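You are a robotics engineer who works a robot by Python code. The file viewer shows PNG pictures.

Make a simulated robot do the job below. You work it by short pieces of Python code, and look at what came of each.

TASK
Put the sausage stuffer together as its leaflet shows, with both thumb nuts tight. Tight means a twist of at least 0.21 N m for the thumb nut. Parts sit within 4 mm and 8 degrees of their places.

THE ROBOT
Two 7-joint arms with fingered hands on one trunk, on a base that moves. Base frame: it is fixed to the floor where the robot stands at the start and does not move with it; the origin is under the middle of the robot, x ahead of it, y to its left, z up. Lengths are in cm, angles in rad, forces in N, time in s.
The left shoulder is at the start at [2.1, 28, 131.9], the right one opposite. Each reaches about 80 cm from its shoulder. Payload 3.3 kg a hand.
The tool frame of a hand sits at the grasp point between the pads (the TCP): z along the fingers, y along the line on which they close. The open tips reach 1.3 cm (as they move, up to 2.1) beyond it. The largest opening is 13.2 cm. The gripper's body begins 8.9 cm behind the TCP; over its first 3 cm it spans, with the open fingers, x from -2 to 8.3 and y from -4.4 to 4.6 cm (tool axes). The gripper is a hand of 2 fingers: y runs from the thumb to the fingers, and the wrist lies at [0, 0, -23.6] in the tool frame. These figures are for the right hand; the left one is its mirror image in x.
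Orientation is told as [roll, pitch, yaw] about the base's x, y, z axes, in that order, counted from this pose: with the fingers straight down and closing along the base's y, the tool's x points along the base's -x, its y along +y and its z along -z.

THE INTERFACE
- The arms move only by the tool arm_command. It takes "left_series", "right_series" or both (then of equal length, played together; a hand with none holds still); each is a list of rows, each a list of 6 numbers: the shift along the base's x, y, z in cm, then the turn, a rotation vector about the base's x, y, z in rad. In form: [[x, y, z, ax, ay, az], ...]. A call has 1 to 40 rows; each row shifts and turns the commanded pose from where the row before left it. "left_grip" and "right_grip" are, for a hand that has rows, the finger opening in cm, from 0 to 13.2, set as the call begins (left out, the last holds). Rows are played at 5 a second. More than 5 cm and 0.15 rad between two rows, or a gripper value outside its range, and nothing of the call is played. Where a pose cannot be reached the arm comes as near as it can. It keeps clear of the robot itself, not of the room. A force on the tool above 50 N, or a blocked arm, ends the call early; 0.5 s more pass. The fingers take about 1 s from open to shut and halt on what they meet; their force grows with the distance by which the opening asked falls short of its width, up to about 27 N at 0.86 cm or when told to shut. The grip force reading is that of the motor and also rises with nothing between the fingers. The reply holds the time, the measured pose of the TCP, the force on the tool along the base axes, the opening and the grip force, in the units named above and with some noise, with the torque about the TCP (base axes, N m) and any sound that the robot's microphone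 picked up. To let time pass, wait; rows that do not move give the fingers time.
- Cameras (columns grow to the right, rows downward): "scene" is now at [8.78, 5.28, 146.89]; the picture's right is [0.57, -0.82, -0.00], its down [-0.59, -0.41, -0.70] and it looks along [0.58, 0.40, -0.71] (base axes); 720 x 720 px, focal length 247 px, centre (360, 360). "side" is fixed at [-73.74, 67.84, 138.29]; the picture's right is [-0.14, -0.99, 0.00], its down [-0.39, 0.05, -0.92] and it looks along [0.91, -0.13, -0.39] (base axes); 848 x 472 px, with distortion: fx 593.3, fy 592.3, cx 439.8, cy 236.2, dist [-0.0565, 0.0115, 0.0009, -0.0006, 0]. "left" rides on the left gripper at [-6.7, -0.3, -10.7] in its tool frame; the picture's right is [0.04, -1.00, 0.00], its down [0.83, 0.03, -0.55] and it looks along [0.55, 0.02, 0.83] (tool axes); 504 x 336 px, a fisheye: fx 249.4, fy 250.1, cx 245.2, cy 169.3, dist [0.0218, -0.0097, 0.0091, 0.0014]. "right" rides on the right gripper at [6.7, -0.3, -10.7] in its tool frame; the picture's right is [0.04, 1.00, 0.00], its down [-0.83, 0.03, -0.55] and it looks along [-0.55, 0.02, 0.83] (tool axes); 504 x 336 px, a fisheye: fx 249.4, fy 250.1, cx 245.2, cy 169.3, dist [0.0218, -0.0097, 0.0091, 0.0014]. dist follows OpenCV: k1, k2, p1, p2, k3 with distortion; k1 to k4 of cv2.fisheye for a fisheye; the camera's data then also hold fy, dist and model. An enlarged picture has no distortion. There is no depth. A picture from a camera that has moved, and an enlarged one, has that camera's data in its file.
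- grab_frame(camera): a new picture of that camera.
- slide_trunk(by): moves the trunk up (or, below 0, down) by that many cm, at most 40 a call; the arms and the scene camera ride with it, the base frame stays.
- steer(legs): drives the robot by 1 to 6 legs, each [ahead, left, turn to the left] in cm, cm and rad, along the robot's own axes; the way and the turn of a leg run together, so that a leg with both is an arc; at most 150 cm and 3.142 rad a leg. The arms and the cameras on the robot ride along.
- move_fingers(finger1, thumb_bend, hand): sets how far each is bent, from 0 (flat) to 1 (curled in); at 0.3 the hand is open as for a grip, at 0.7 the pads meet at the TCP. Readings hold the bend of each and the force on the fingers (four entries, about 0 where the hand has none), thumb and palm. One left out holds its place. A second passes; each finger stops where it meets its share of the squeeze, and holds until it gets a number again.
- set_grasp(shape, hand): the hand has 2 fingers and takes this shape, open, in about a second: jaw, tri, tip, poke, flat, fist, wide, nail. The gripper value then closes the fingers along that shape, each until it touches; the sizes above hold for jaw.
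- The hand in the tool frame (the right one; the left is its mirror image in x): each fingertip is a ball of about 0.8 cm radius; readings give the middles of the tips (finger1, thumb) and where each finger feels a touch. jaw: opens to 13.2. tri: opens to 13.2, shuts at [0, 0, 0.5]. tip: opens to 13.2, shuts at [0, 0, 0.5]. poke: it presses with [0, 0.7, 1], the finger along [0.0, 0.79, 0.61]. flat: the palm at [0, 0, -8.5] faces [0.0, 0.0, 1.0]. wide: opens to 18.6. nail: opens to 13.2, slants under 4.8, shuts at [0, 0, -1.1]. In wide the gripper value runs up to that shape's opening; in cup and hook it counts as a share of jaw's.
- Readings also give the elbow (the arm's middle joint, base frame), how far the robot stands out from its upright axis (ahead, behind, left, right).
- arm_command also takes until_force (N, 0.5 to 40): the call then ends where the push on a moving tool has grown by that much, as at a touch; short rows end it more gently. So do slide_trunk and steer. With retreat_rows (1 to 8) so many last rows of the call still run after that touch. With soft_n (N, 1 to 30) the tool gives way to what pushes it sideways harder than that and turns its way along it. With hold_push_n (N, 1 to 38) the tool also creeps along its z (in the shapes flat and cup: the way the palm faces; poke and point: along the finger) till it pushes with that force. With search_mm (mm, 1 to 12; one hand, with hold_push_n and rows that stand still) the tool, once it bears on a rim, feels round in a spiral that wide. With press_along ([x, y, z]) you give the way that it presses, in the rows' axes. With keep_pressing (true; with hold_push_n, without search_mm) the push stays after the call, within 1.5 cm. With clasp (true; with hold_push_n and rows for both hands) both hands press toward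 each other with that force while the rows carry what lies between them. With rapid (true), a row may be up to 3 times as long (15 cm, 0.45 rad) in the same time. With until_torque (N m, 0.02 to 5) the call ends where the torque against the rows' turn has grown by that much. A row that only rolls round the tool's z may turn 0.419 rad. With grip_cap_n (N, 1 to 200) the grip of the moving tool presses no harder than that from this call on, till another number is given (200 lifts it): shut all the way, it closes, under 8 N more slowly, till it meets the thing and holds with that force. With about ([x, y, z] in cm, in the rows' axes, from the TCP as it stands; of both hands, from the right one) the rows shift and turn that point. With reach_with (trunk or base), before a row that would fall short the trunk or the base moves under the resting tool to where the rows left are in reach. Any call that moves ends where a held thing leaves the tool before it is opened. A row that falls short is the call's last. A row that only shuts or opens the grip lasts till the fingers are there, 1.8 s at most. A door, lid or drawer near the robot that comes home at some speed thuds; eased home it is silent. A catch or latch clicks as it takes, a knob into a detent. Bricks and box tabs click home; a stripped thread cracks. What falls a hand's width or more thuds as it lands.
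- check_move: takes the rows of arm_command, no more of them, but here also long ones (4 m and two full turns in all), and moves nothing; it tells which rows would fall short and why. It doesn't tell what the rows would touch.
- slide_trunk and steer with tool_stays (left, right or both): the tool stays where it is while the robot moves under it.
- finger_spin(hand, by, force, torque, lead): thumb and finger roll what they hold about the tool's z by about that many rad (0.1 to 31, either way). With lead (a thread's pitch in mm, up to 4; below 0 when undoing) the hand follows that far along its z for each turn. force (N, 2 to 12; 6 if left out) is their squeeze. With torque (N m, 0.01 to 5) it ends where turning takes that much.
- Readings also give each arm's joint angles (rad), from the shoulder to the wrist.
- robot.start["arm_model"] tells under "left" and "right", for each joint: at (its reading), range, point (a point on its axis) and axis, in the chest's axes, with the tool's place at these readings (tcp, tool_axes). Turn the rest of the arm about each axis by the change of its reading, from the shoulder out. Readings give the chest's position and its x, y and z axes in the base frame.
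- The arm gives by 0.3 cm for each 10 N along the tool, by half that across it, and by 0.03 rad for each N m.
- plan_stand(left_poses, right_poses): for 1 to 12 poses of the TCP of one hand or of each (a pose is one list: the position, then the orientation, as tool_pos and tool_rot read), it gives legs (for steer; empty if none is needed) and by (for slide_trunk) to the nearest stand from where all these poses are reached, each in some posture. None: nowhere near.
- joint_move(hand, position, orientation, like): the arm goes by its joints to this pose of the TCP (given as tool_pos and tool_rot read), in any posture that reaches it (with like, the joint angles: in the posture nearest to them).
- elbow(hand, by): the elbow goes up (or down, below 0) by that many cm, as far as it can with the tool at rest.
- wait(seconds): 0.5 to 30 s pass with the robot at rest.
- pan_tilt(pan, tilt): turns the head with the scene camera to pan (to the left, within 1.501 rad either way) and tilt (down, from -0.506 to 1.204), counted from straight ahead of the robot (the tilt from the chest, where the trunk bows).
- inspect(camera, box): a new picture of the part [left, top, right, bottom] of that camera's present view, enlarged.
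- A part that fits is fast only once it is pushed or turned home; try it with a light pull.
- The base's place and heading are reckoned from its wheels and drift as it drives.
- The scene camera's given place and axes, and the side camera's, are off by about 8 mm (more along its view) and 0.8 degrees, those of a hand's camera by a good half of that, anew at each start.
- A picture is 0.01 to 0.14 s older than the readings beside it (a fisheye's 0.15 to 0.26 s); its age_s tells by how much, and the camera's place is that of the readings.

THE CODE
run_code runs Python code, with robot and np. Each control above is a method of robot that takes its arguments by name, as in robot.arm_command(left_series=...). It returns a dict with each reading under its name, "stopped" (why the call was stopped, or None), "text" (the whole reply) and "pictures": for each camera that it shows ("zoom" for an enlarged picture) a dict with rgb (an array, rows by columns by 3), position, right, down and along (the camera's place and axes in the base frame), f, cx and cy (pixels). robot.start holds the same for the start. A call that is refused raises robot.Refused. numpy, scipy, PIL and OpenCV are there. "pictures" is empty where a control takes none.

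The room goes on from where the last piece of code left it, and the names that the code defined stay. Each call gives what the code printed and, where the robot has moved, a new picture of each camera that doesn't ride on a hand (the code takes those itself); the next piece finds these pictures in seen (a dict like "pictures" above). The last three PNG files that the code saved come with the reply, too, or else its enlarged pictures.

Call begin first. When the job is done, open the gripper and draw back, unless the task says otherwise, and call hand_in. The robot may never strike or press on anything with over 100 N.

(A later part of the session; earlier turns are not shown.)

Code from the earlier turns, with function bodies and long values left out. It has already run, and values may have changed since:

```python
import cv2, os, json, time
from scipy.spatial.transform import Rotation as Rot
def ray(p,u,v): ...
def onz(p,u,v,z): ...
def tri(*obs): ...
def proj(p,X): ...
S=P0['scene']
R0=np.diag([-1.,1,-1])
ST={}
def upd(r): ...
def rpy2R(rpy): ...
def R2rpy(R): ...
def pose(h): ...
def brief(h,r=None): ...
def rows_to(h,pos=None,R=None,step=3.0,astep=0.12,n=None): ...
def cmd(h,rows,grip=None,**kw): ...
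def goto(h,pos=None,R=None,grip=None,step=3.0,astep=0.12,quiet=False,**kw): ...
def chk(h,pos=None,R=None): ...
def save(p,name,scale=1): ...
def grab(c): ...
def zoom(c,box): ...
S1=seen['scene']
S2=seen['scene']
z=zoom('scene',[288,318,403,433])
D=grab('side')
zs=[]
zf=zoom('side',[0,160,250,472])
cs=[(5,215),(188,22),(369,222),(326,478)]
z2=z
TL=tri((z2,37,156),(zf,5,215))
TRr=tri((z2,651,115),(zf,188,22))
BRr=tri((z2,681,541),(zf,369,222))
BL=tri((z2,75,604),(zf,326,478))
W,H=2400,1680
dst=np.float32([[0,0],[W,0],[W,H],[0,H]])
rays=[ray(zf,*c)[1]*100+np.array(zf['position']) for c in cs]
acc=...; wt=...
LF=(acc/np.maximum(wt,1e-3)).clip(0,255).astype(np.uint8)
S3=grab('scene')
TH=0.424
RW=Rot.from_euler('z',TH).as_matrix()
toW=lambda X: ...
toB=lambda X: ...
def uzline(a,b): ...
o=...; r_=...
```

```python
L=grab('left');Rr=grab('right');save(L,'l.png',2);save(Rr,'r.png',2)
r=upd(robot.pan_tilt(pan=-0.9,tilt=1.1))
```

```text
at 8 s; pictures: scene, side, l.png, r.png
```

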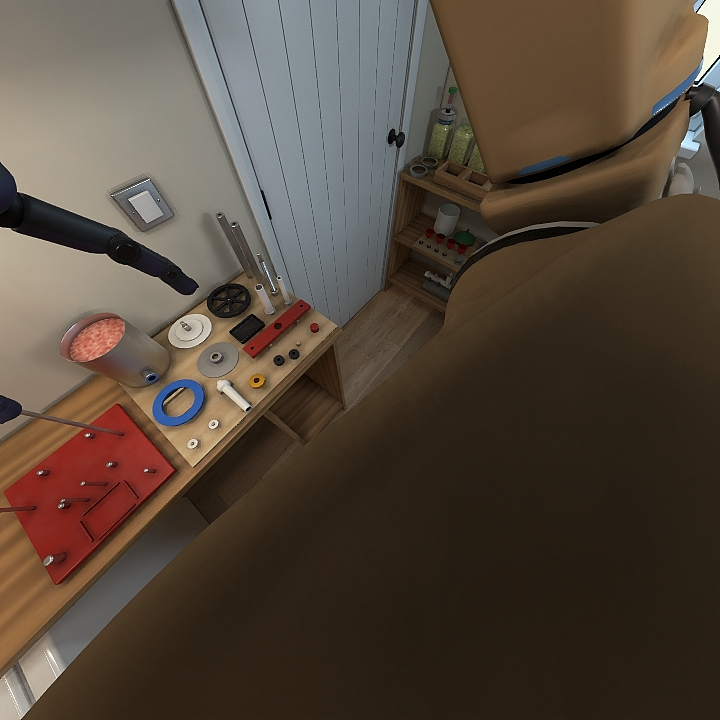

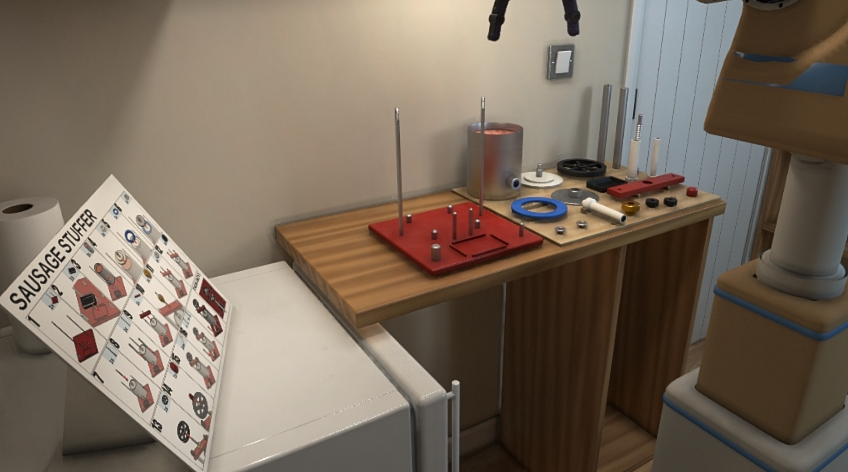

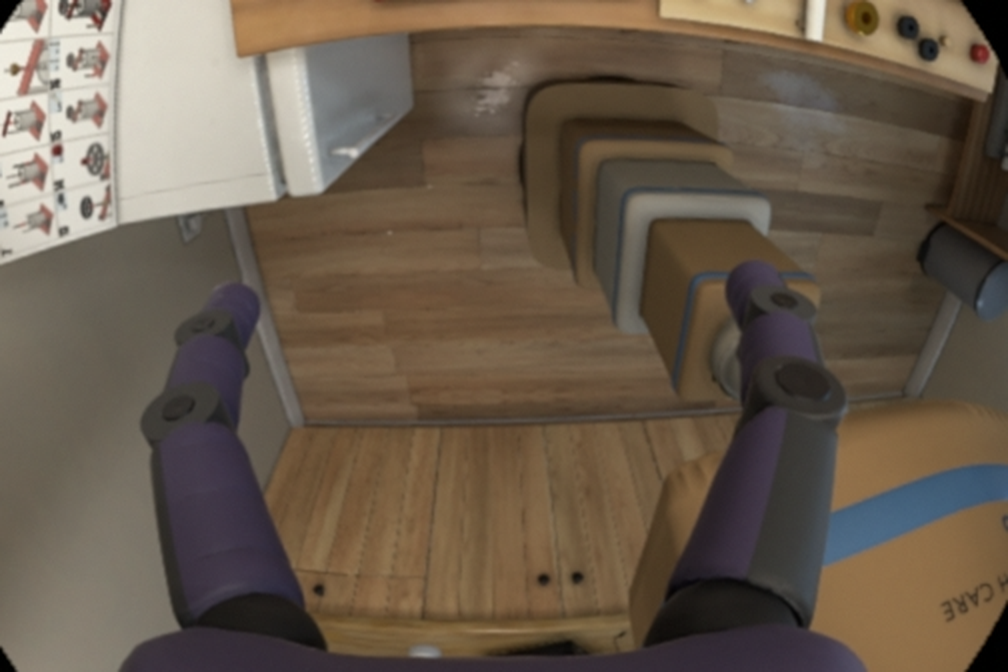

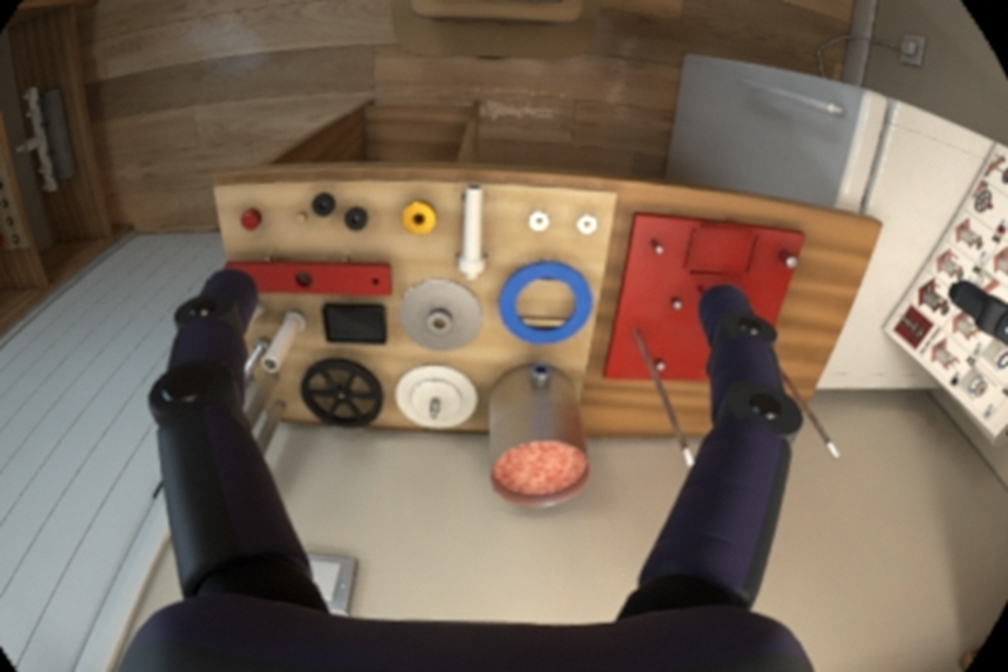

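```python
for zz in (0,10,20):
    print(zz,'L: front',toW(onz(L,620/2,78/2,zz)),'left',toW(onz(L,520/2,165/2,zz)),'R: front',toW(onz(Rr,490/2,56/2,zz)),'sides',toW(onz(Rr,392/2,10/2,zz)),toW(onz(Rr,597/2,10/2,zz)))
print('unit',toW(onz(Rr,370/2,101/2,0)),toW(onz(Rr,478/2,101/2,0)),toW(onz(S3,367,640,0)),toW(onz(S3,440,640,0)))
print('fridge',toW(onz(Rr,686/2,56/2,0)),toW(onz(L,413/2,107/2,0)),toW(onz(L,320/2,192/2,85)))
print('back',toW(onz(L,450/2,420/2,0)),'right stuff',toW(onz(L,920/2,260/2,0)),toW(onz(Rr,132/2,230/2,0)),toW(onz(Rr,90/2,100/2,0)))
AM=robot.start['arm_model']
def fk(h,q,full=False):
    m=AM[h]; R=np.eye(3); t=np.zeros(3); pts=[];axs=[]
    for i in range(7):
        a=np.array(m['axis'][i]);a=a/np.linalg.norm(a);p=np.array(m['point'][i])
        pts.append(R@p+t);axs.append(R@a)
        Ri=Rot.from_rotvec(a*(q[i]-m['at'][i])).as_matrix()
        t=R@(p-Ri@p)+t; R=R@Ri
    P=R@np.array(m['tcp'])+t; Rt=R@np.array(m['tool_axes']).T
    return (P,Rt,np.array(pts),np.array(axs)) if full else (P,Rt)
def chest(): return np.array(ST['chest position']),np.array(ST['chest axes']).T
for h in('left','right'):
    P,Rt,pts,axs=fk(h,ST[h+'_joint angles'],True);c,C=chest()
    print(c+C@P,pose(h)[0],Rot.from_matrix(C@Rt@pose(h)[1].T).as_rotvec()*100, np.linalg.norm(pts[3]-pts[1]),np.linalg.norm(pts[5]-pts[3]))
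print(np.array(fk('left',[0,0,0,0.035,0,0,0],True)[2]),fk('left',[0,0,0,0.035,0,0,0]))
```

```text
0 L: front [25.97 -3.56  0.  ] left [ 0.45 25.11  0.  ] R: front [25.39 -1.48  0.  ] sides [ 12.05 -29.29   0.  ] [ 9.55 27.67  0.  ]
10 L: front [26.68 -1.03 10.  ] left [ 2.94 25.63 10.  ] R: front [25.15 -1.46 10.  ] sides [ 12.7  -27.39  10.  ] [10.37 25.72 10.  ]
20 L: front [27.39  1.49 20.  ] left [ 5.43 26.15 20.  ] R: front [24.9  -1.44 20.  ] sides [ 13.36 -25.5   20.  ] [11.19 23.78 20.  ]
unit [ 38.78 -35.95   0.  ] [38.72 -4.38  0.  ] [38.94 -3.13  0.  ] [ 38.87 -34.71   0.  ]
fridge [19.15 55.48  0.  ] [19.22 54.51  0.  ] [20.03 54.17 85.  ]
back [-96.69  53.73   0.  ] right stuff [ -29.12 -139.21    0.  ] [  77.47 -132.61    0.  ] [  27.03 -140.28    0.  ]
[ 13.06  41.51 132.58] [ 13.22  42.02 132.24] [ 0.23 -0.14 -0.04] 29.256002565933244 24.593430674860773
[ 26.07  10.31 137.75] [ 26.25  10.76 137.68] [ 0.35 -0.12  0.11] 29.257479674341994 21.885731903387683
[[  1.67  21.21   0.13]
 [  1.67  27.81   0.14]
 [  1.69  27.82  -8.59]
 [  4.57  27.85 -28.97]
 [  2.47  27.87 -48.87]
 [  2.74  27.88 -55.94]
 [  2.95  27.89 -61.43]] (array([  3.62,  27.92, -79.55]), array([[ 0.  ,  1.  ,  0.04],
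       [ 1.  , -0.  ,  0.  ],
       [ 0.  ,  0.04, -1.  ]]))
at 8 s; pictures: none, as the robot has not moved
```

```python
from scipy.optimize import least_squares
def Rg(yaw,tilt,roll=0.):  # W-frame yaw, tilt in degrees -> base-frame tool matrix
    return RW@Rot.from_euler('z',yaw,degrees=True).as_matrix()@Rot.from_euler('y',-tilt,degrees=True).as_matrix()@R0@Rot.from_euler('z',roll,degrees=True).as_matrix()
def rod(a,t):
    K=np.array([[0,-a[2],a[1]],[a[2],0,-a[0]],[-a[1],a[0],0]]);return np.eye(3)+np.sin(t)*K+(1-np.cos(t))*K@K
AMn={h:dict(a=[np.array(a)/np.linalg.norm(a) for a in AM[h]['axis']],p=np.array(AM[h]['point']),at=np.array(AM[h]['at']),tcp=np.array(AM[h]['tcp']),T=np.array(AM[h]['tool_axes']).T,rg=np.array(AM[h]['range'])) for h in AM}
def fk(h,q,full=False):
    m=AMn[h]; R=np.eye(3); t=np.zeros(3); pts=np.zeros((7,3));axs=np.zeros((7,3))
    for i in range(7):
        a=m['a'][i];p=m['p'][i]
        pts[i]=R@p+t;axs[i]=R@a
        Ri=rod(a,q[i]-m['at'][i])
        t=R@(p-Ri@p)+t; R=R@Ri
    P=R@m['tcp']+t; Rt=R@m['T']
    return (P,Rt,pts,axs) if full else (P,Rt)
def ik1(h,P,R,q0,it=60):
    rg=AMn[h]['rg'];q=np.array(q0,float)
    for k in range(it):
        p,Rt,pts,axs=fk(h,q,True)
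        e=np.r_[(P-p)/30,Rot.from_matrix(R@Rt.T).as_rotvec()]
        J=np.r_[np.cross(axs,p-pts).T/30,axs.T]
        lo=q-rg[:,0];hi=rg[:,1]-q
        g=np.clip(0.6-lo,0,1)-np.clip(0.6-hi,0,1)
        w=np.ones(7); w[(np.minimum(lo,hi)<0.02)]=0.3
        Jw=J*w; Ji=w[:,None]*(Jw.T@np.linalg.inv(Jw@Jw.T+1e-3*np.eye(6)))
        dq=Ji@e+(0.3 if k<it-10 else 0)*(g-Ji@(J@g))
        dq*=min(1,0.4/np.abs(dq).max()) if np.abs(dq).max()>0 else 1
        q=np.clip(q+dq,rg[:,0],rg[:,1])
    p,Rt=fk(h,q);err=np.linalg.norm(np.r_[(P-p)/30,Rot.from_matrix(R@Rt.T).as_rotvec()])
    return q,err,min((q-rg[:,0]).min(),(rg[:,1]-q).min())
SEEDS=[[1.0,0.8,0,1.4,-0.5,0.3,0],[0.3,1.4,0,1.4,0,0.3,-1.5],[1.5,0.5,-0.8,1.2,0,0.8,1],[0.8,0.3,0,1.5,0,-0.5,1.5]]
def ik(h,Pb,Rb,stand,zc,seeds=SEEDS):
    C=RW@Rot.from_euler('z',stand[2]).as_matrix(); c=toB([stand[0],stand[1],zc])
    best=None
    for s in seeds:
        q,e,m=ik1(h,C.T@(Pb-c),C.T@Rb,s)
        sc=m if e<0.004 else -e
        if best is None or sc>best[0]: best=(sc,q)
    return best
tests=[('tray',(58,-17.6,92),0,30),('trayP',(44.5,31.2,93),0,30),('can',(70,8.5,103),0,35),('canP',(57,31,105),0,35),('canHi',(57,31,118),0,35),('piston',(71,-6,93),-20,35),('ring',(53.5,8.6,92),0,0),('ringP',(57,31,106),0,0),('sleeve',(74,-32,108),-35,75),('sleeveHi',(57,41,136),20,75),('sleeveHi2',(57,21,136),-20,75),('spindle',(61.5,-32,105),-45,45),('bar',(50.6,-21,93),-90,20),('barP',(57,34,124),-90,20),('nut',(40.4,-20,93),-45,0),('nutP',(57,41,118),0,0),('nutP2',(57,21.5,118),0,0),('cap',(42,-30,92),-60,20),('wheel',(71,-19,92),-20,35),('wheelP',(57,31,126),0,35),('noz',(45,-1,93),0,30),('nozP',(43,31,96),0,30),('spare',(55,-32,101),-50,35),('spareP',(43,41,106),20,35),('washer',(42,12,92),0,0)]
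t0=time.time()
for stand in [(7,-8,-0.5),(5.5,-14,-0.65)]:
    print(stand)
    for n,p,y,t in tests:
        print('  ',n.ljust(10),[round(ik('left',toB(p),Rg(y,t),stand,zc)[0],2) for zc in (105,115,125,135,145)])
print(time.time()-t0)
```

```text
(7, -8, -0.5)
   tray       [np.float64(-0.43), np.float64(-0.12), np.float64(-0.65), np.float64(0.41), np.float64(0.32)]
   trayP      [np.float64(-0.74), np.float64(-0.5), np.float64(-0.07), np.float64(0.14), np.float64(0.45)]
   can        [np.float64(0.05), np.float64(0.19), np.float64(0.23), np.float64(0.37), np.float64(0.55)]
   canP       [np.float64(0.14), np.float64(-0.99), np.float64(-0.25), np.float64(0.16), np.float64(0.3)]
   canHi      [np.float64(-0.02), np.float64(0.09), np.float64(-1.15), np.float64(-0.52), np.float64(0.04)]
   piston     [np.float64(0.02), np.float64(0.19), np.float64(0.48), np.float64(0.53), np.float64(0.56)]
   ring       [np.float64(0.11), np.float64(0.22), np.float64(0.16), np.float64(-0.01), np.float64(0.35)]
   ringP      [np.float64(-0.2), np.float64(0.06), np.float64(0.31), np.float64(0.52), np.float64(0.4)]
   sleeve     [np.float64(0.59), np.float64(0.6), np.float64(0.51), np.float64(0.44), np.float64(-0.03)]
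   sleeveHi   [np.float64(0.0), np.float64(0.07), np.float64(0.12), np.float64(-0.06), np.float64(-0.02)]
   sleeveHi2  [np.float64(0.09), np.float64(0.29), np.float64(-0.45), np.float64(-0.19), np.float64(-0.27)]
   spindle    [np.float64(0.41), np.float64(0.49), np.float64(0.51), np.float64(0.54), np.float64(0.44)]
   bar        [np.float64(-0.31), np.float64(0.26), np.float64(0.18), np.float64(0.23), np.float64(0.54)]
   barP       [np.float64(-0.52), np.float64(0.03), np.float64(0.22), np.float64(0.25), np.float64(0.44)]
   nut        [np.float64(-0.67), np.float64(-0.69), np.float64(-0.35), np.float64(0.05), np.float64(0.18)]
   nutP       [np.float64(-0.13), np.float64(0.05), np.float64(0.04), np.float64(0.24), np.float64(0.43)]
   nutP2      [np.float64(-0.16), np.float64(-0.29), np.float64(0.03), np.float64(0.25), np.float64(0.43)]
   cap        [np.float64(-0.39), np.float64(-0.09), np.float64(0.13), np.float64(0.16), np.float64(0.22)]
   wheel      [np.float64(0.18), np.float64(0.38), np.float64(0.46), np.float64(0.54), np.float64(-0.06)]
   wheelP     [np.float64(-0.44), np.float64(0.0), np.float64(0.12), np.float64(-1.01), np.float64(-0.33)]
   noz        [np.float64(-0.26), np.float64(-0.51), np.float64(-0.13), np.float64(-0.24), np.float64(0.53)]
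   nozP       [np.float64(-0.14), np.float64(-0.64), np.float64(-0.21), np.float64(0.09), np.float64(0.41)]
   spare      [np.float64(0.0), np.float64(0.12), np.float64(0.13), np.float64(0.46), np.float64(0.36)]
   spareP     [np.float64(0.13), np.float64(-0.74), np.float64(-0.49), np.float64(0.0), np.float64(0.21)]
   washer     [np.float64(0.0), np.float64(-0.17), np.float64(-0.03), np.float64(-0.03), np.float64(0.45)]
(5.5, -14, -0.65)
   tray       [np.float64(-0.17), np.float64(-0.17), np.float64(-0.41), np.float64(0.0), np.float64(0.53)]
   trayP      [np.float64(0.0), np.float64(-0.37), np.float64(-0.18), np.float64(0.26), np.float64(0.44)]
   can        [np.float64(0.25), np.float64(0.37), np.float64(0.45), np.float64(0.46), np.float64(0.52)]
   canP       [np.float64(-1.94), np.float64(-0.82), np.float64(0.07), np.float64(0.38), np.float64(0.3)]
   canHi      [np.float64(-0.17), np.float64(0.0), np.float64(-0.9), np.float64(0.03), np.float64(0.29)]
   piston     [np.float64(0.33), np.float64(0.4), np.float64(0.4), np.float64(0.56), np.float64(0.79)]
   ring       [np.float64(0.21), np.float64(0.31), np.float64(0.37), np.float64(0.08), np.float64(0.33)]
   ringP      [np.float64(-0.15), np.float64(0.03), np.float64(0.26), np.float64(-0.46), np.float64(0.02)]
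   sleeve     [np.float64(0.56), np.float64(0.58), np.float64(0.6), np.float64(0.6), np.float64(0.58)]
   sleeveHi   [np.float64(0.0), np.float64(0.06), np.float64(-0.27), np.float64(0.0), np.float64(-0.04)]
   sleeveHi2  [np.float64(0.05), np.float64(0.09), np.float64(-0.17), np.float64(0.03), np.float64(-0.07)]
   spindle    [np.float64(-0.11), np.float64(0.07), np.float64(0.33), np.float64(0.41), np.float64(0.57)]
   bar        [np.float64(0.09), np.float64(0.08), np.float64(0.0), np.float64(0.15), np.float64(0.5)]
   barP       [np.float64(-0.55), np.float64(-0.26), np.float64(0.16), np.float64(0.23), np.float64(0.38)]
   nut        [np.float64(0.43), np.float64(-0.22), np.float64(-0.37), np.float64(-0.06), np.float64(0.31)]
   nutP       [np.float64(-0.14), np.float64(0.19), np.float64(0.11), np.float64(0.24), np.float64(-0.24)]
   nutP2      [np.float64(-0.12), np.float64(-0.28), np.float64(0.07), np.float64(0.25), np.float64(-0.85)]
   cap        [np.float64(-0.37), np.float64(-0.42), np.float64(0.04), np.float64(0.39), np.float64(0.44)]
   wheel      [np.float64(0.06), np.float64(0.22), np.float64(0.52), np.float64(0.53), np.float64(0.55)]
   wheelP     [np.float64(-0.6), np.float64(-0.09), np.float64(0.01), np.float64(-0.85), np.float64(0.04)]
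   noz        [np.float64(-0.53), np.float64(-0.72), np.float64(-0.34), np.float64(-0.14), np.float64(0.48)]
   nozP       [np.float64(-0.74), np.float64(-0.48), np.float64(-0.11), np.float64(0.17), np.float64(0.37)]
   spare      [np.float64(-0.25), np.float64(-0.13), np.float64(0.16), np.float64(0.34), np.float64(0.51)]
   spareP     [np.float64(-0.9), np.float64(-0.68), np.float64(0.14), np.float64(0.15), np.float64(0.25)]
   washer     [np.float64(-0.09), np.float64(-1.21), np.float64(-0.27), np.float64(0.19), np.float64(0.55)]
32.526583194732666
at 8 s; pictures: none, as the robot has not moved
```

```python
def onW(p,u,v,ax,val):
    o,r=ray(p,u,v);o=toW(o);r=toW(r);return o+r*(val-o[ax])/r[ax]
b=onW(S3,743/1.5,307/1.5,0,80.7);print(b, onW(S3,845/1.5,305/1.5,1,b[1]))
print('LED end',toW(tri((S3,83,201),(S2,518,205))[0]))
def rob():
    x,y,th=ST['robot x, y, heading'];return np.array([x,y,0]),Rot.from_euler('z',th).as_matrix()
c,C=rob()
chk('right',c+C@np.array([22,-36,120]),C@rpy2R([0,0,0]))
r=robot.check_move(right_series=rows_to('right',c+C@np.array([32,-33,112]),C@rpy2R([0,-0.3,0])));print(r['text'])
```

```text
[ 80.7  -32.14 159.85] [ 57.66 -32.14 159.81]
LED end [ 60.14  46.02 159.81]
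right hand would fall short: row 11, 12, 13, 14 (row 11: joint 4 at its end (1 is at the shoulder); short by 2.4 cm and 0.0 rad; the last pose is in reach with the trunk moved by -5.0 cm; with reach_with the robot looks for a place from which the rows are in reach)
right fingertips at the last pose, as now bent (base frame): [[32.2, -16.8, 119.5], [38.4, -30.2, 119.5]]
every row is in reach
right fingertips at the last pose, as now bent (base frame): [[40.2, -9.8, 111.6], [46.4, -23.3, 111.6]]
at 8 s; pictures: scene, side
```

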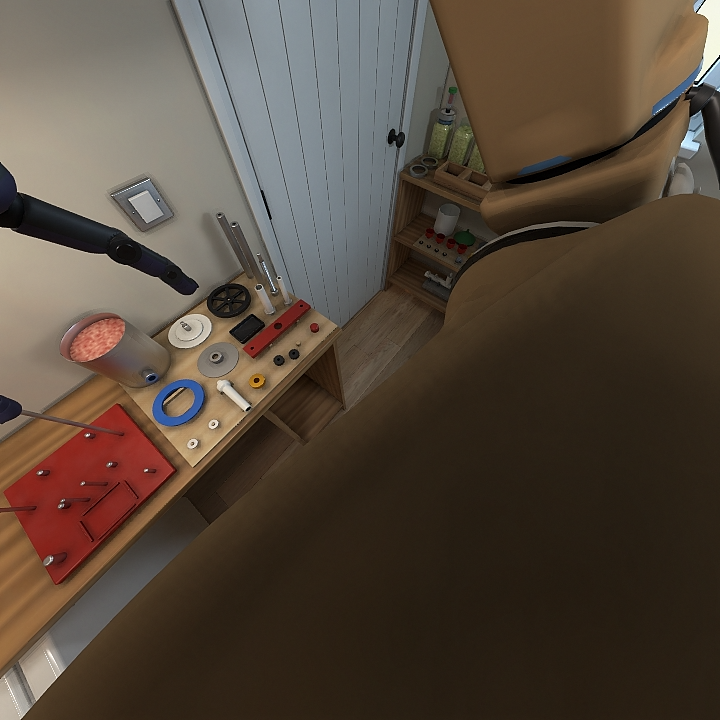

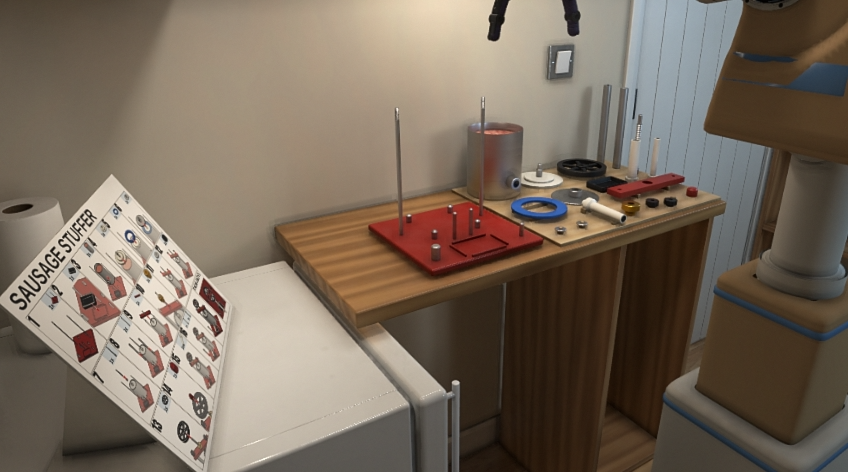

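```python
goto('right',c+C@np.array([32,-33,117]),C@rpy2R([0,-0.3,0]))
r=upd(robot.steer(legs=[[0,0,-0.555]]));print(r['stopped'],r['robot x, y, heading'])
c,C=rob(); d=C.T@(toB([5,-9,0])-c)
r=upd(robot.steer(legs=[[d[0],d[1],0]]));print(r['text'])
r=upd(robot.pan_tilt(pan=0.8,tilt=0.8))
print(toW(rob()[0]),ST['robot x, y, heading'][2]-TH)
```

```text
right t 11.9 pos [ 43.08 -16.45 117.13] rot [0.0, -0.297, 0.431] F [-0.3, 0.0, -0.3] M [-0.01, 0.01, 0.01] w 13.18 gf 0.0 stop: None
None [-0.06, -0.17, -0.123]
t: 15.7
left_tool_pos: [41.28, 22.91, 132.41]
left_tool_rot: [0.0, 0.005, -0.122]
left_ft_force: [0.3, -0.8, 0.5]
left_moment: [0.01, -0.03, -0.05]
left_width: 13.19
left_grasp_force: 0.1
left_shape: jaw
left_bend: [0.3, 0.3]
left_finger forces: [0.0, 0.0, 0.1, 0.0, 0.0, 0.1]
left_fingertips: [[0.01, 7.4, 0.48], [-0.06, -7.54, 0.52]]
left_joint angles: [-0.176, 2.559, 0.501, 2.162, -0.986, 0.836, -1.927]
left_elbow: [22.25, 35.82, 166.03]
right_tool_pos: [36.78, -42.29, 116.94]
right_tool_rot: [0.002, -0.296, -0.11]
right_ft_force: [0.7, 0.2, 0.4]
right_moment: [-0.01, -0.04, -0.01]
right_width: 13.18
right_grasp_force: 0.0
right_shape: jaw
right_bend: [0.3, 0.3]
right_finger forces: [0.0, 0.0, 0.1, 0.0, 0.1, 0.0]
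right_fingertips: [[0.02, 7.36, 0.57], [0.03, -7.38, 0.49]]
right_joint angles: [2.204, 0.995, -2.128, 2.478, -1.257, -0.098, 1.407]
right_elbow: [19.16, -58.53, 151.12]
trunk travel left (down, up): [-70.0, 6.1]
robot x, y, heading: [8.17, -5.58, -0.12]
stands out: [38.5, 28.7, 50.0, 58.2]
chest position: [8.62, -5.97, 141.76]
chest axes: [[0.9927, -0.1205, -0.004], [0.1205, 0.9927, 0.0008], [0.0038, -0.0012, 1.0]]
head pan, tilt: [-0.902, 1.101]
[ 5.13 -8.43  0.  ] -0.544
at 18 s; pictures: scene, side
```

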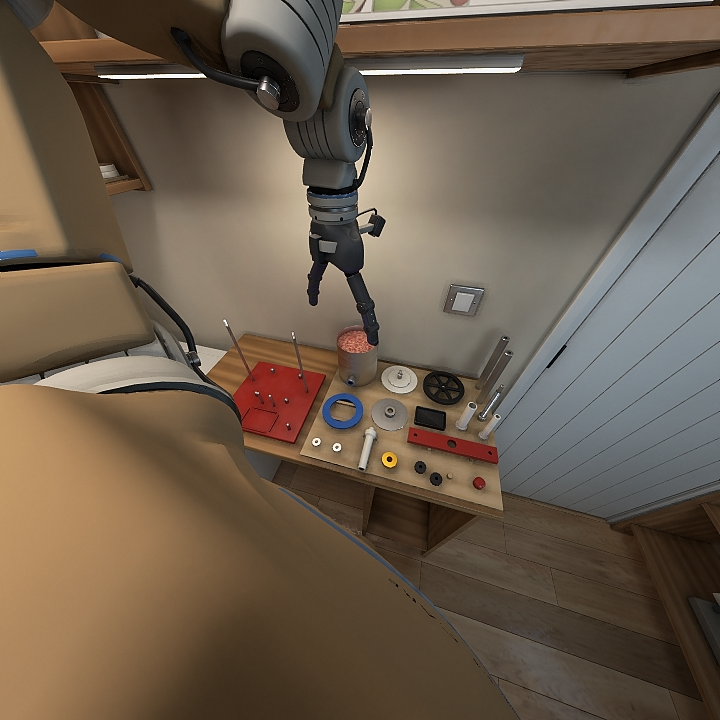

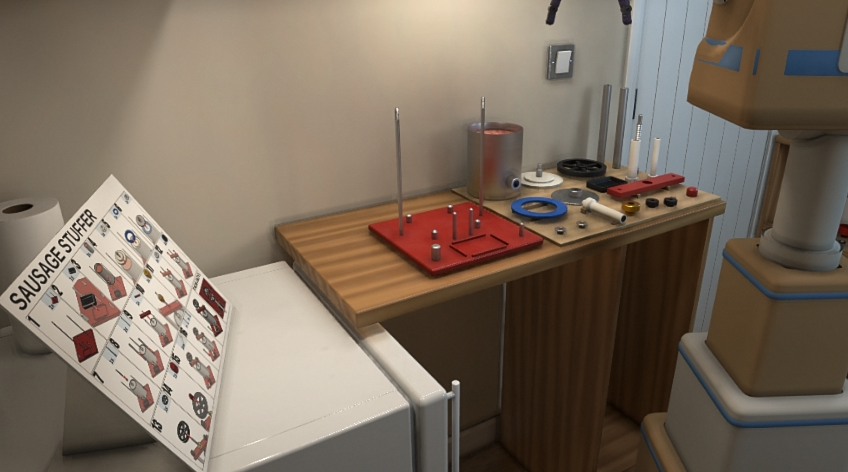

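```python
def wb(h='left',r=None):
    r=r or ST
    R=RW.T@rpy2R(r[h+'_tool_rot']); e=Rot.from_matrix(R@R0.T).as_euler('xyz',degrees=True)
    print('t',r['t'],'W',toW(r[h+'_tool_pos']),'roll,tilt,yaw',e*[1,-1,1],'F',toW(r[h+'_ft_force']).round(1),'M',toW(r[h+'_moment']),'w',r[h+'_width'],'gf',r[h+'_grasp_force'],'stop:',r.get('stopped'))
def jm(h='left'):
    q=np.array(ST[h+'_joint angles']);rg=AMn[h]['rg'];print('q',q,'margin',np.minimum(q-rg[:,0],rg[:,1]-q),'elbow',toW(ST[h+'_elbow']),'chest z',ST['chest position'][2])
chk('left',toB([52,5,116]),Rg(-10,25))
goto('left',toB([52,5,116]),Rg(-10,25),quiet=True);wb();jm()
ps=[grab('left') for i in range(6)]
for p in ps: print(np.array2string(p['position'],precision=3),np.array2string(p['along'],precision=4),np.array2string(p['right'],precision=4))
save(ps[0],'l.png',2)
z=zoom('left',[168,112,336,224]);save(z,'z.png',2);print({k:(v if k!='rgb' else v.shape) for k,v in z.items()})
z=zoom('left',[168,112,280,224]);print({k:(v if k!='rgb' else v.shape) for k,v in z.items()})
```

```text
left hand would fall short: row 6 (row 6: joint 2, 4 at its end (1 is at the shoulder); short by 2.8 cm and 0.105 rad; the last pose is in reach with the trunk moved by 5.0 cm; with reach_with the robot looks for a place from which the rows are in reach)
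left fingertips at the last pose, as now bent (base frame): [[43.5, 33.3, 115.8], [47.2, 18.8, 115.8]]
t 20.4 W [ 51.72   4.72 118.09] roll,tilt,yaw [  0.52  21.94 -12.38] F [ 0.1 -0.2  0.3] M [-0.02  0.01  0.  ] w 13.19 gf 0.1 stop: None
q [-0.52  2.55  0.31  2.52 -0.75 -0.22 -1.36] margin [ 0.63  0.01  2.25 -0.01  0.71  1.79  1.64] elbow [ 42.02  19.78 162.26] chest z 141.91
[ 47.5   25.74 130.27] [-0.2034 -0.0115 -0.979 ] [ 0.1706 -0.9851 -0.0239]
[ 47.5   25.74 130.27] [-0.2034 -0.0115 -0.979 ] [ 0.1706 -0.9851 -0.0239]
[ 47.5   25.74 130.27] [-0.2034 -0.0115 -0.979 ] [ 0.1706 -0.9851 -0.0239]
[ 47.5   25.74 130.27] [-0.2034 -0.0115 -0.979 ] [ 0.1706 -0.9851 -0.0239]
[ 47.5   25.74 130.27] [-0.2034 -0.0115 -0.979 ] [ 0.1706 -0.9851 -0.0239]
[ 47.5   25.74 130.27] [-0.2034 -0.0115 -0.979 ] [ 0.1706 -0.9851 -0.0239]
{'position': array([ 47.5 ,  25.74, 130.27]), 'right': array([ 0.17, -0.99, -0.02]), 'down': array([-0.96, -0.17,  0.2 ]), 'along': array([-0.2 , -0.01, -0.98]), 'f': 708.6, 'cx': 229.9, 'cy': 255.8, 'age_s': 0.244, 'rgb': (504, 504, 3)}
{'position': array([ 47.5 ,  25.74, 130.27]), 'right': array([ 0.17, -0.99, -0.02]), 'down': array([-0.96, -0.17,  0.2 ]), 'along': array([-0.2 , -0.01, -0.98]), 'f': 1072.9, 'cx': 349.3, 'cy': 257.8, 'age_s': 0.244, 'rgb': (504, 504, 3)}
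at 20 s; pictures: scene, side, l.png, z.png
```

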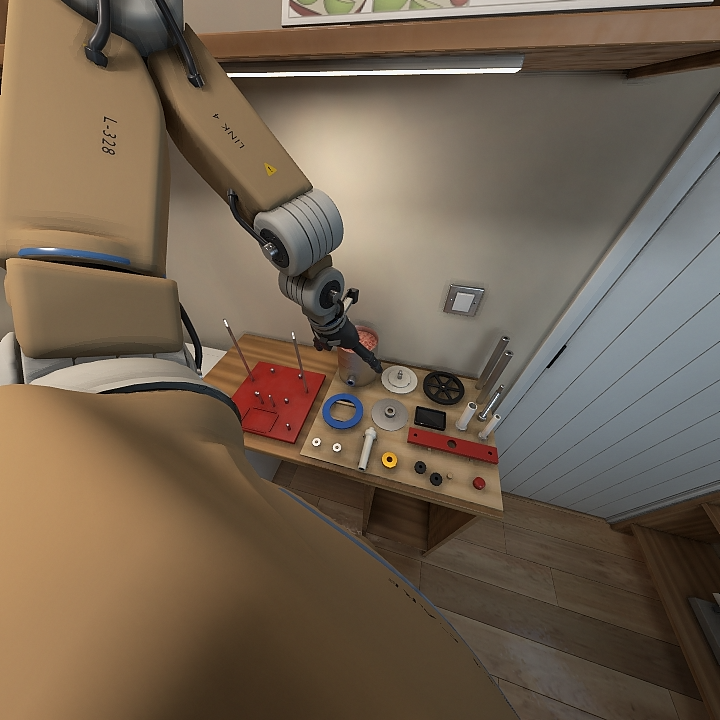

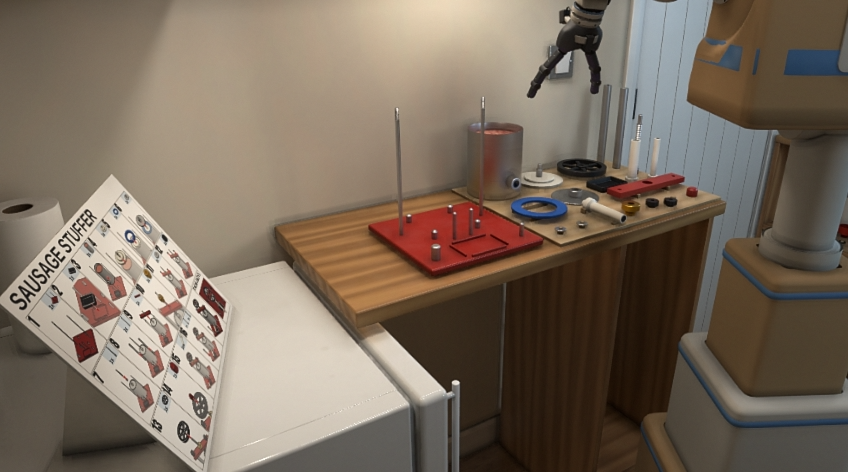

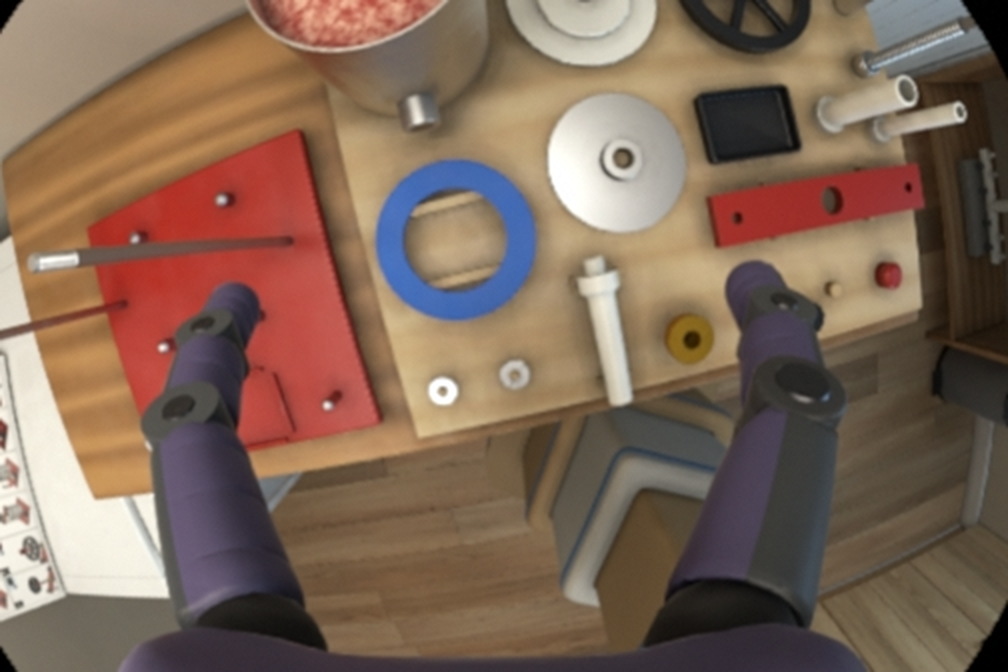

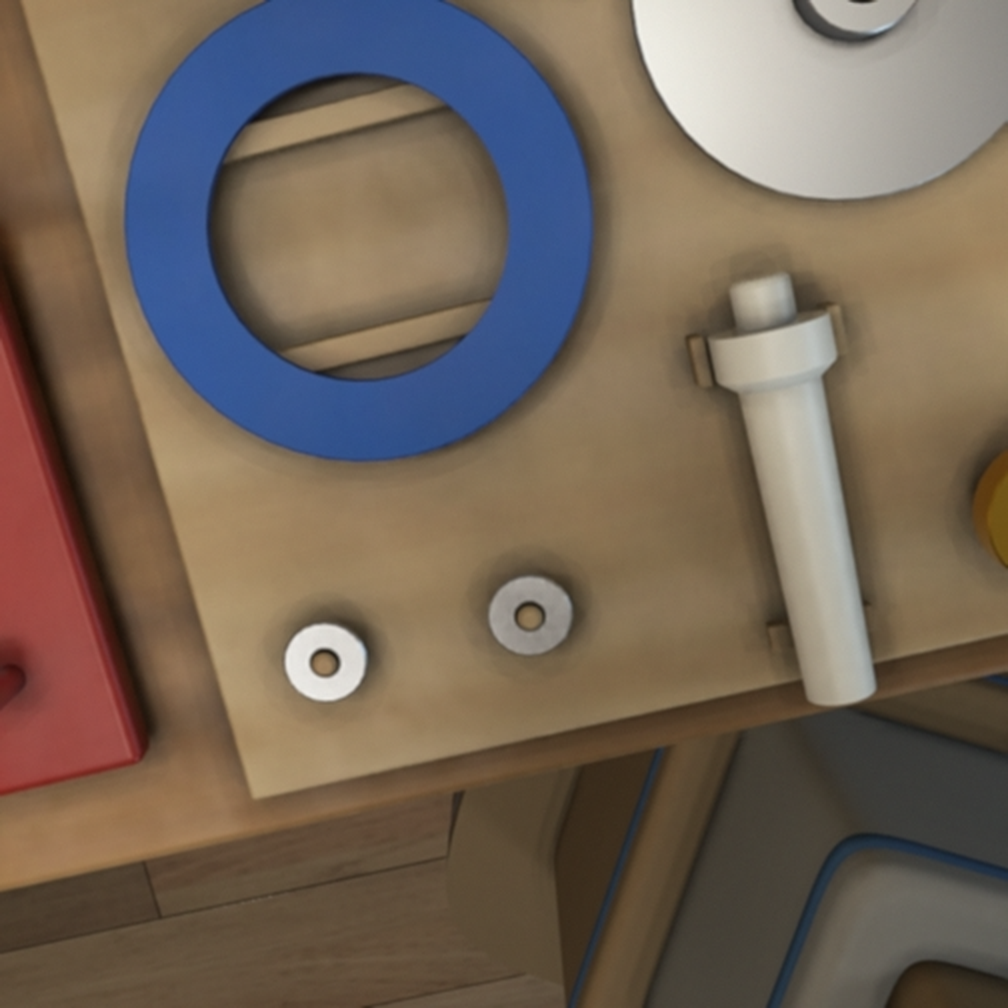

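```python
r=upd(robot.slide_trunk(by=5.5));wb()
A=[];B=[]
for i in range(10):
    r=upd(robot.wait(seconds=0.5));p=grab('left')
    A.append(np.r_[r['left_tool_pos'],np.array(r['left_tool_rot'])*100,r['left_ft_force']]);P_,R_=pose('left')
    B.append(np.r_[R_.T@(p['position']-P_),R_.T@p['along']*100,R_.T@p['right']*100, p['position']])
A=np.array(A);B=np.array(B);np.set_printoptions(precision=3);print(A.mean(0),A.std(0));print(B.mean(0),B.std(0));np.set_printoptions(precision=2)
class Short(Exception): pass
def mv(pW=None,R=None,grip=None,step=3.0,astep=0.12,h='left',quiet=False,check=True,**kw):
    rows=rows_to(h,None if pW is None else toB(pW),R,step,astep)
    if check:
        t=robot.check_move(**{h+'_series':rows[:40]})['text']
        if 'every row is in reach' not in t: raise Short(t.split('\n')[0])
    while rows:
        r=cmd(h,rows[:40],grip,**kw); rows=rows[40:]
        if r['stopped']: break
    if not quiet or r['stopped']: wb(h,r)
    return r
jm()
```

```text
t 21.6 W [ 51.86   4.6  123.57] roll,tilt,yaw [  0.52  21.94 -12.49] F [-0.5 -0.3  0.7] M [-0.03 -0.02 -0.03] w 13.19 gf 0.1 stop: None
[ 45.211  25.594 123.524   0.9   -38.3    20.64   -0.03    0.09    0.3  ] [0.062 0.032 0.048 0.    0.    0.08  0.498 0.399 0.319]
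[ -6.71   -0.301 -10.594  55.187   2.147  83.369   4.041 -99.917  -0.099  47.51   25.67  135.855] [0.07  0.044 0.03  0.005 0.014 0.005 0.075 0.003 0.029 0.004 0.    0.007]
q [-0.52  2.56  0.3   2.52 -0.74 -0.21 -1.36] margin [ 0.64  0.01  2.26 -0.    0.72  1.79  1.64] elbow [ 41.7   19.96 168.05] chest z 147.39
at 27 s; pictures: scene, side
```

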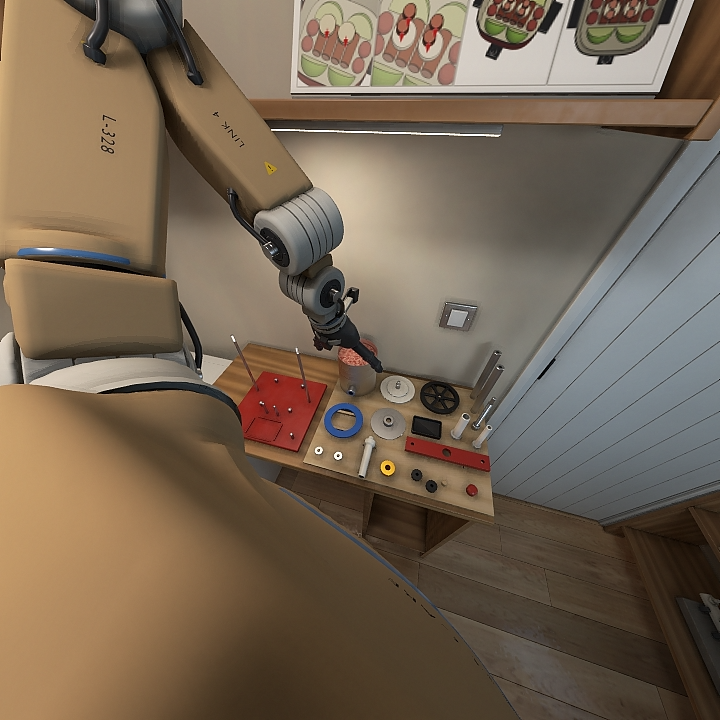

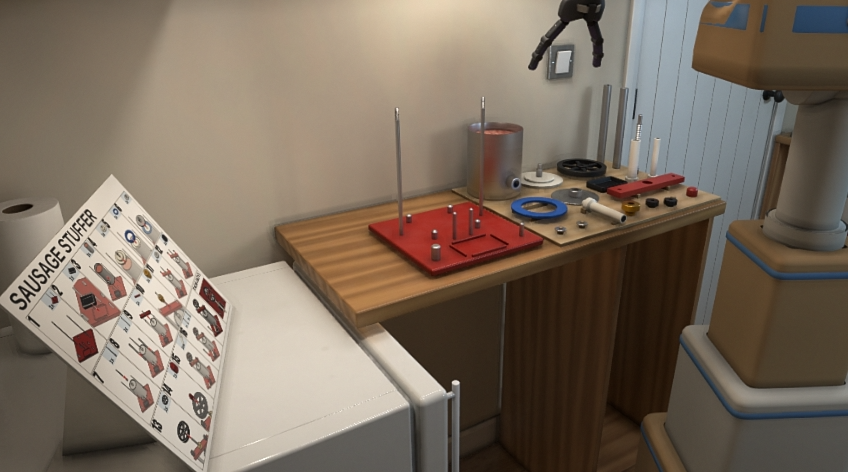

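```python
def zoomat(c,XW,half,p=None):
    p=p or grab(c)
    u,v=proj(cal(c,p),toB(XW))[0]
    H,W=p['rgb'].shape[:2]
    half=min(half,H/2)
    u=np.clip(u,half,W-half);v=np.clip(v,half,H-half)
    z=zoom(c,[u-half,v-half,u+half,v+half]); z['cam']=c
    return z
CAL={'left':np.zeros(6),'right':np.zeros(6),'scene':np.zeros(6),'side':np.zeros(6)}
def camR(p):
    M=np.c_[p['right'],p['down'],p['along']];U,_,Vt=np.linalg.svd(M);return U@Vt
def cal(c,p,x=None):
    if p.get('calibrated'): return p
    x=CAL[c] if x is None else x
    M=camR(p); M2=M@Rot.from_rotvec(x[3:]).as_matrix()
    q=dict(p);q['position']=np.array(p['position'])+M@x[:3];q['right'],q['down'],q['along']=M2.T;q['calibrated']=True
    return q
views=[];mounts=[]
def shot(XW,rad,c='left'):
    upd(robot.wait(seconds=0.6))
    p=grab(c); d=np.linalg.norm(toB(XW)-p['position'])
    z=zoomat(c,XW,max(42,np.arctan(rad/d)*p['f']),p)
    P_,R_=pose('left');mounts.append((R_.T@(p['position']-P_),R_.T@camR(p)))
    return p,z
ring=np.array([53.5,8.6,92])
for pw,y,t in [((55,4,111),0,20),((54,2,110),-10,0),((53,3,109),-45,0),((52,3,109),-80,0),((52,0,108),-80,20),((54,0,108),-40,25)]:
    try:
        mv(pw,Rg(y,t)); views.append(shot(ring,7))
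    except Short as e: print(pw,e)
jm()
save(np.vstack([np.hstack([v[1]['rgb'] for v in views[:3]]),np.hstack([v[1]['rgb'] for v in views[-3:]])]),'z.png')
```

```text
t 28.2 W [ 55.18   3.93 111.03] roll,tilt,yaw [ 0.11 20.   -0.11] F [0.5 0.1 0.3] M [-0.01  0.    0.01] w 13.19 gf 0.0 stop: None
t 30.7 W [ 53.76   2.06 110.04] roll,tilt,yaw [-0.4  -0.   -9.85] F [ 0.7 -0.1  0. ] M [ 0.01 -0.    0.05] w 13.19 gf 0.0 stop: None
t 32.9 W [ 53.02   3.09 108.95] roll,tilt,yaw [  0.17   0.17 -45.32] F [-0.9 -0.5 -0.1] M [ 0.01 -0.04 -0.01] w 13.19 gf 0.0 stop: None
t 35.1 W [ 51.95   2.95 109.21] roll,tilt,yaw [  0.34  -0.17 -80.1 ] F [ 0.4  0.4 -0.9] M [-0.01  0.04  0.01] w 13.19 gf 0.0 stop: None
t 36.7 W [ 52.23  -0.14 107.83] roll,tilt,yaw [ -0.17  19.82 -79.76] F [ 0.2 -0.1 -0.6] M [-0.02  0.01 -0.01] w 13.19 gf 0.1 stop: None
t 38.9 W [ 54.02  -0.09 107.99] roll,tilt,yaw [ -0.06  25.1  -40.34] F [0.2 0.2 0.1] M [ 0.01 -0.    0.  ] w 13.19 gf 0.2 stop: None
q [-1.15  2.52  0.19  2.17 -0.15 -0.56 -2.26] margin [0.   0.05 2.38 0.34 1.32 1.44 0.74] elbow [ 49.77  16.78 154.44] chest z 147.19
at 39 s; pictures: scene, side, z.png
```

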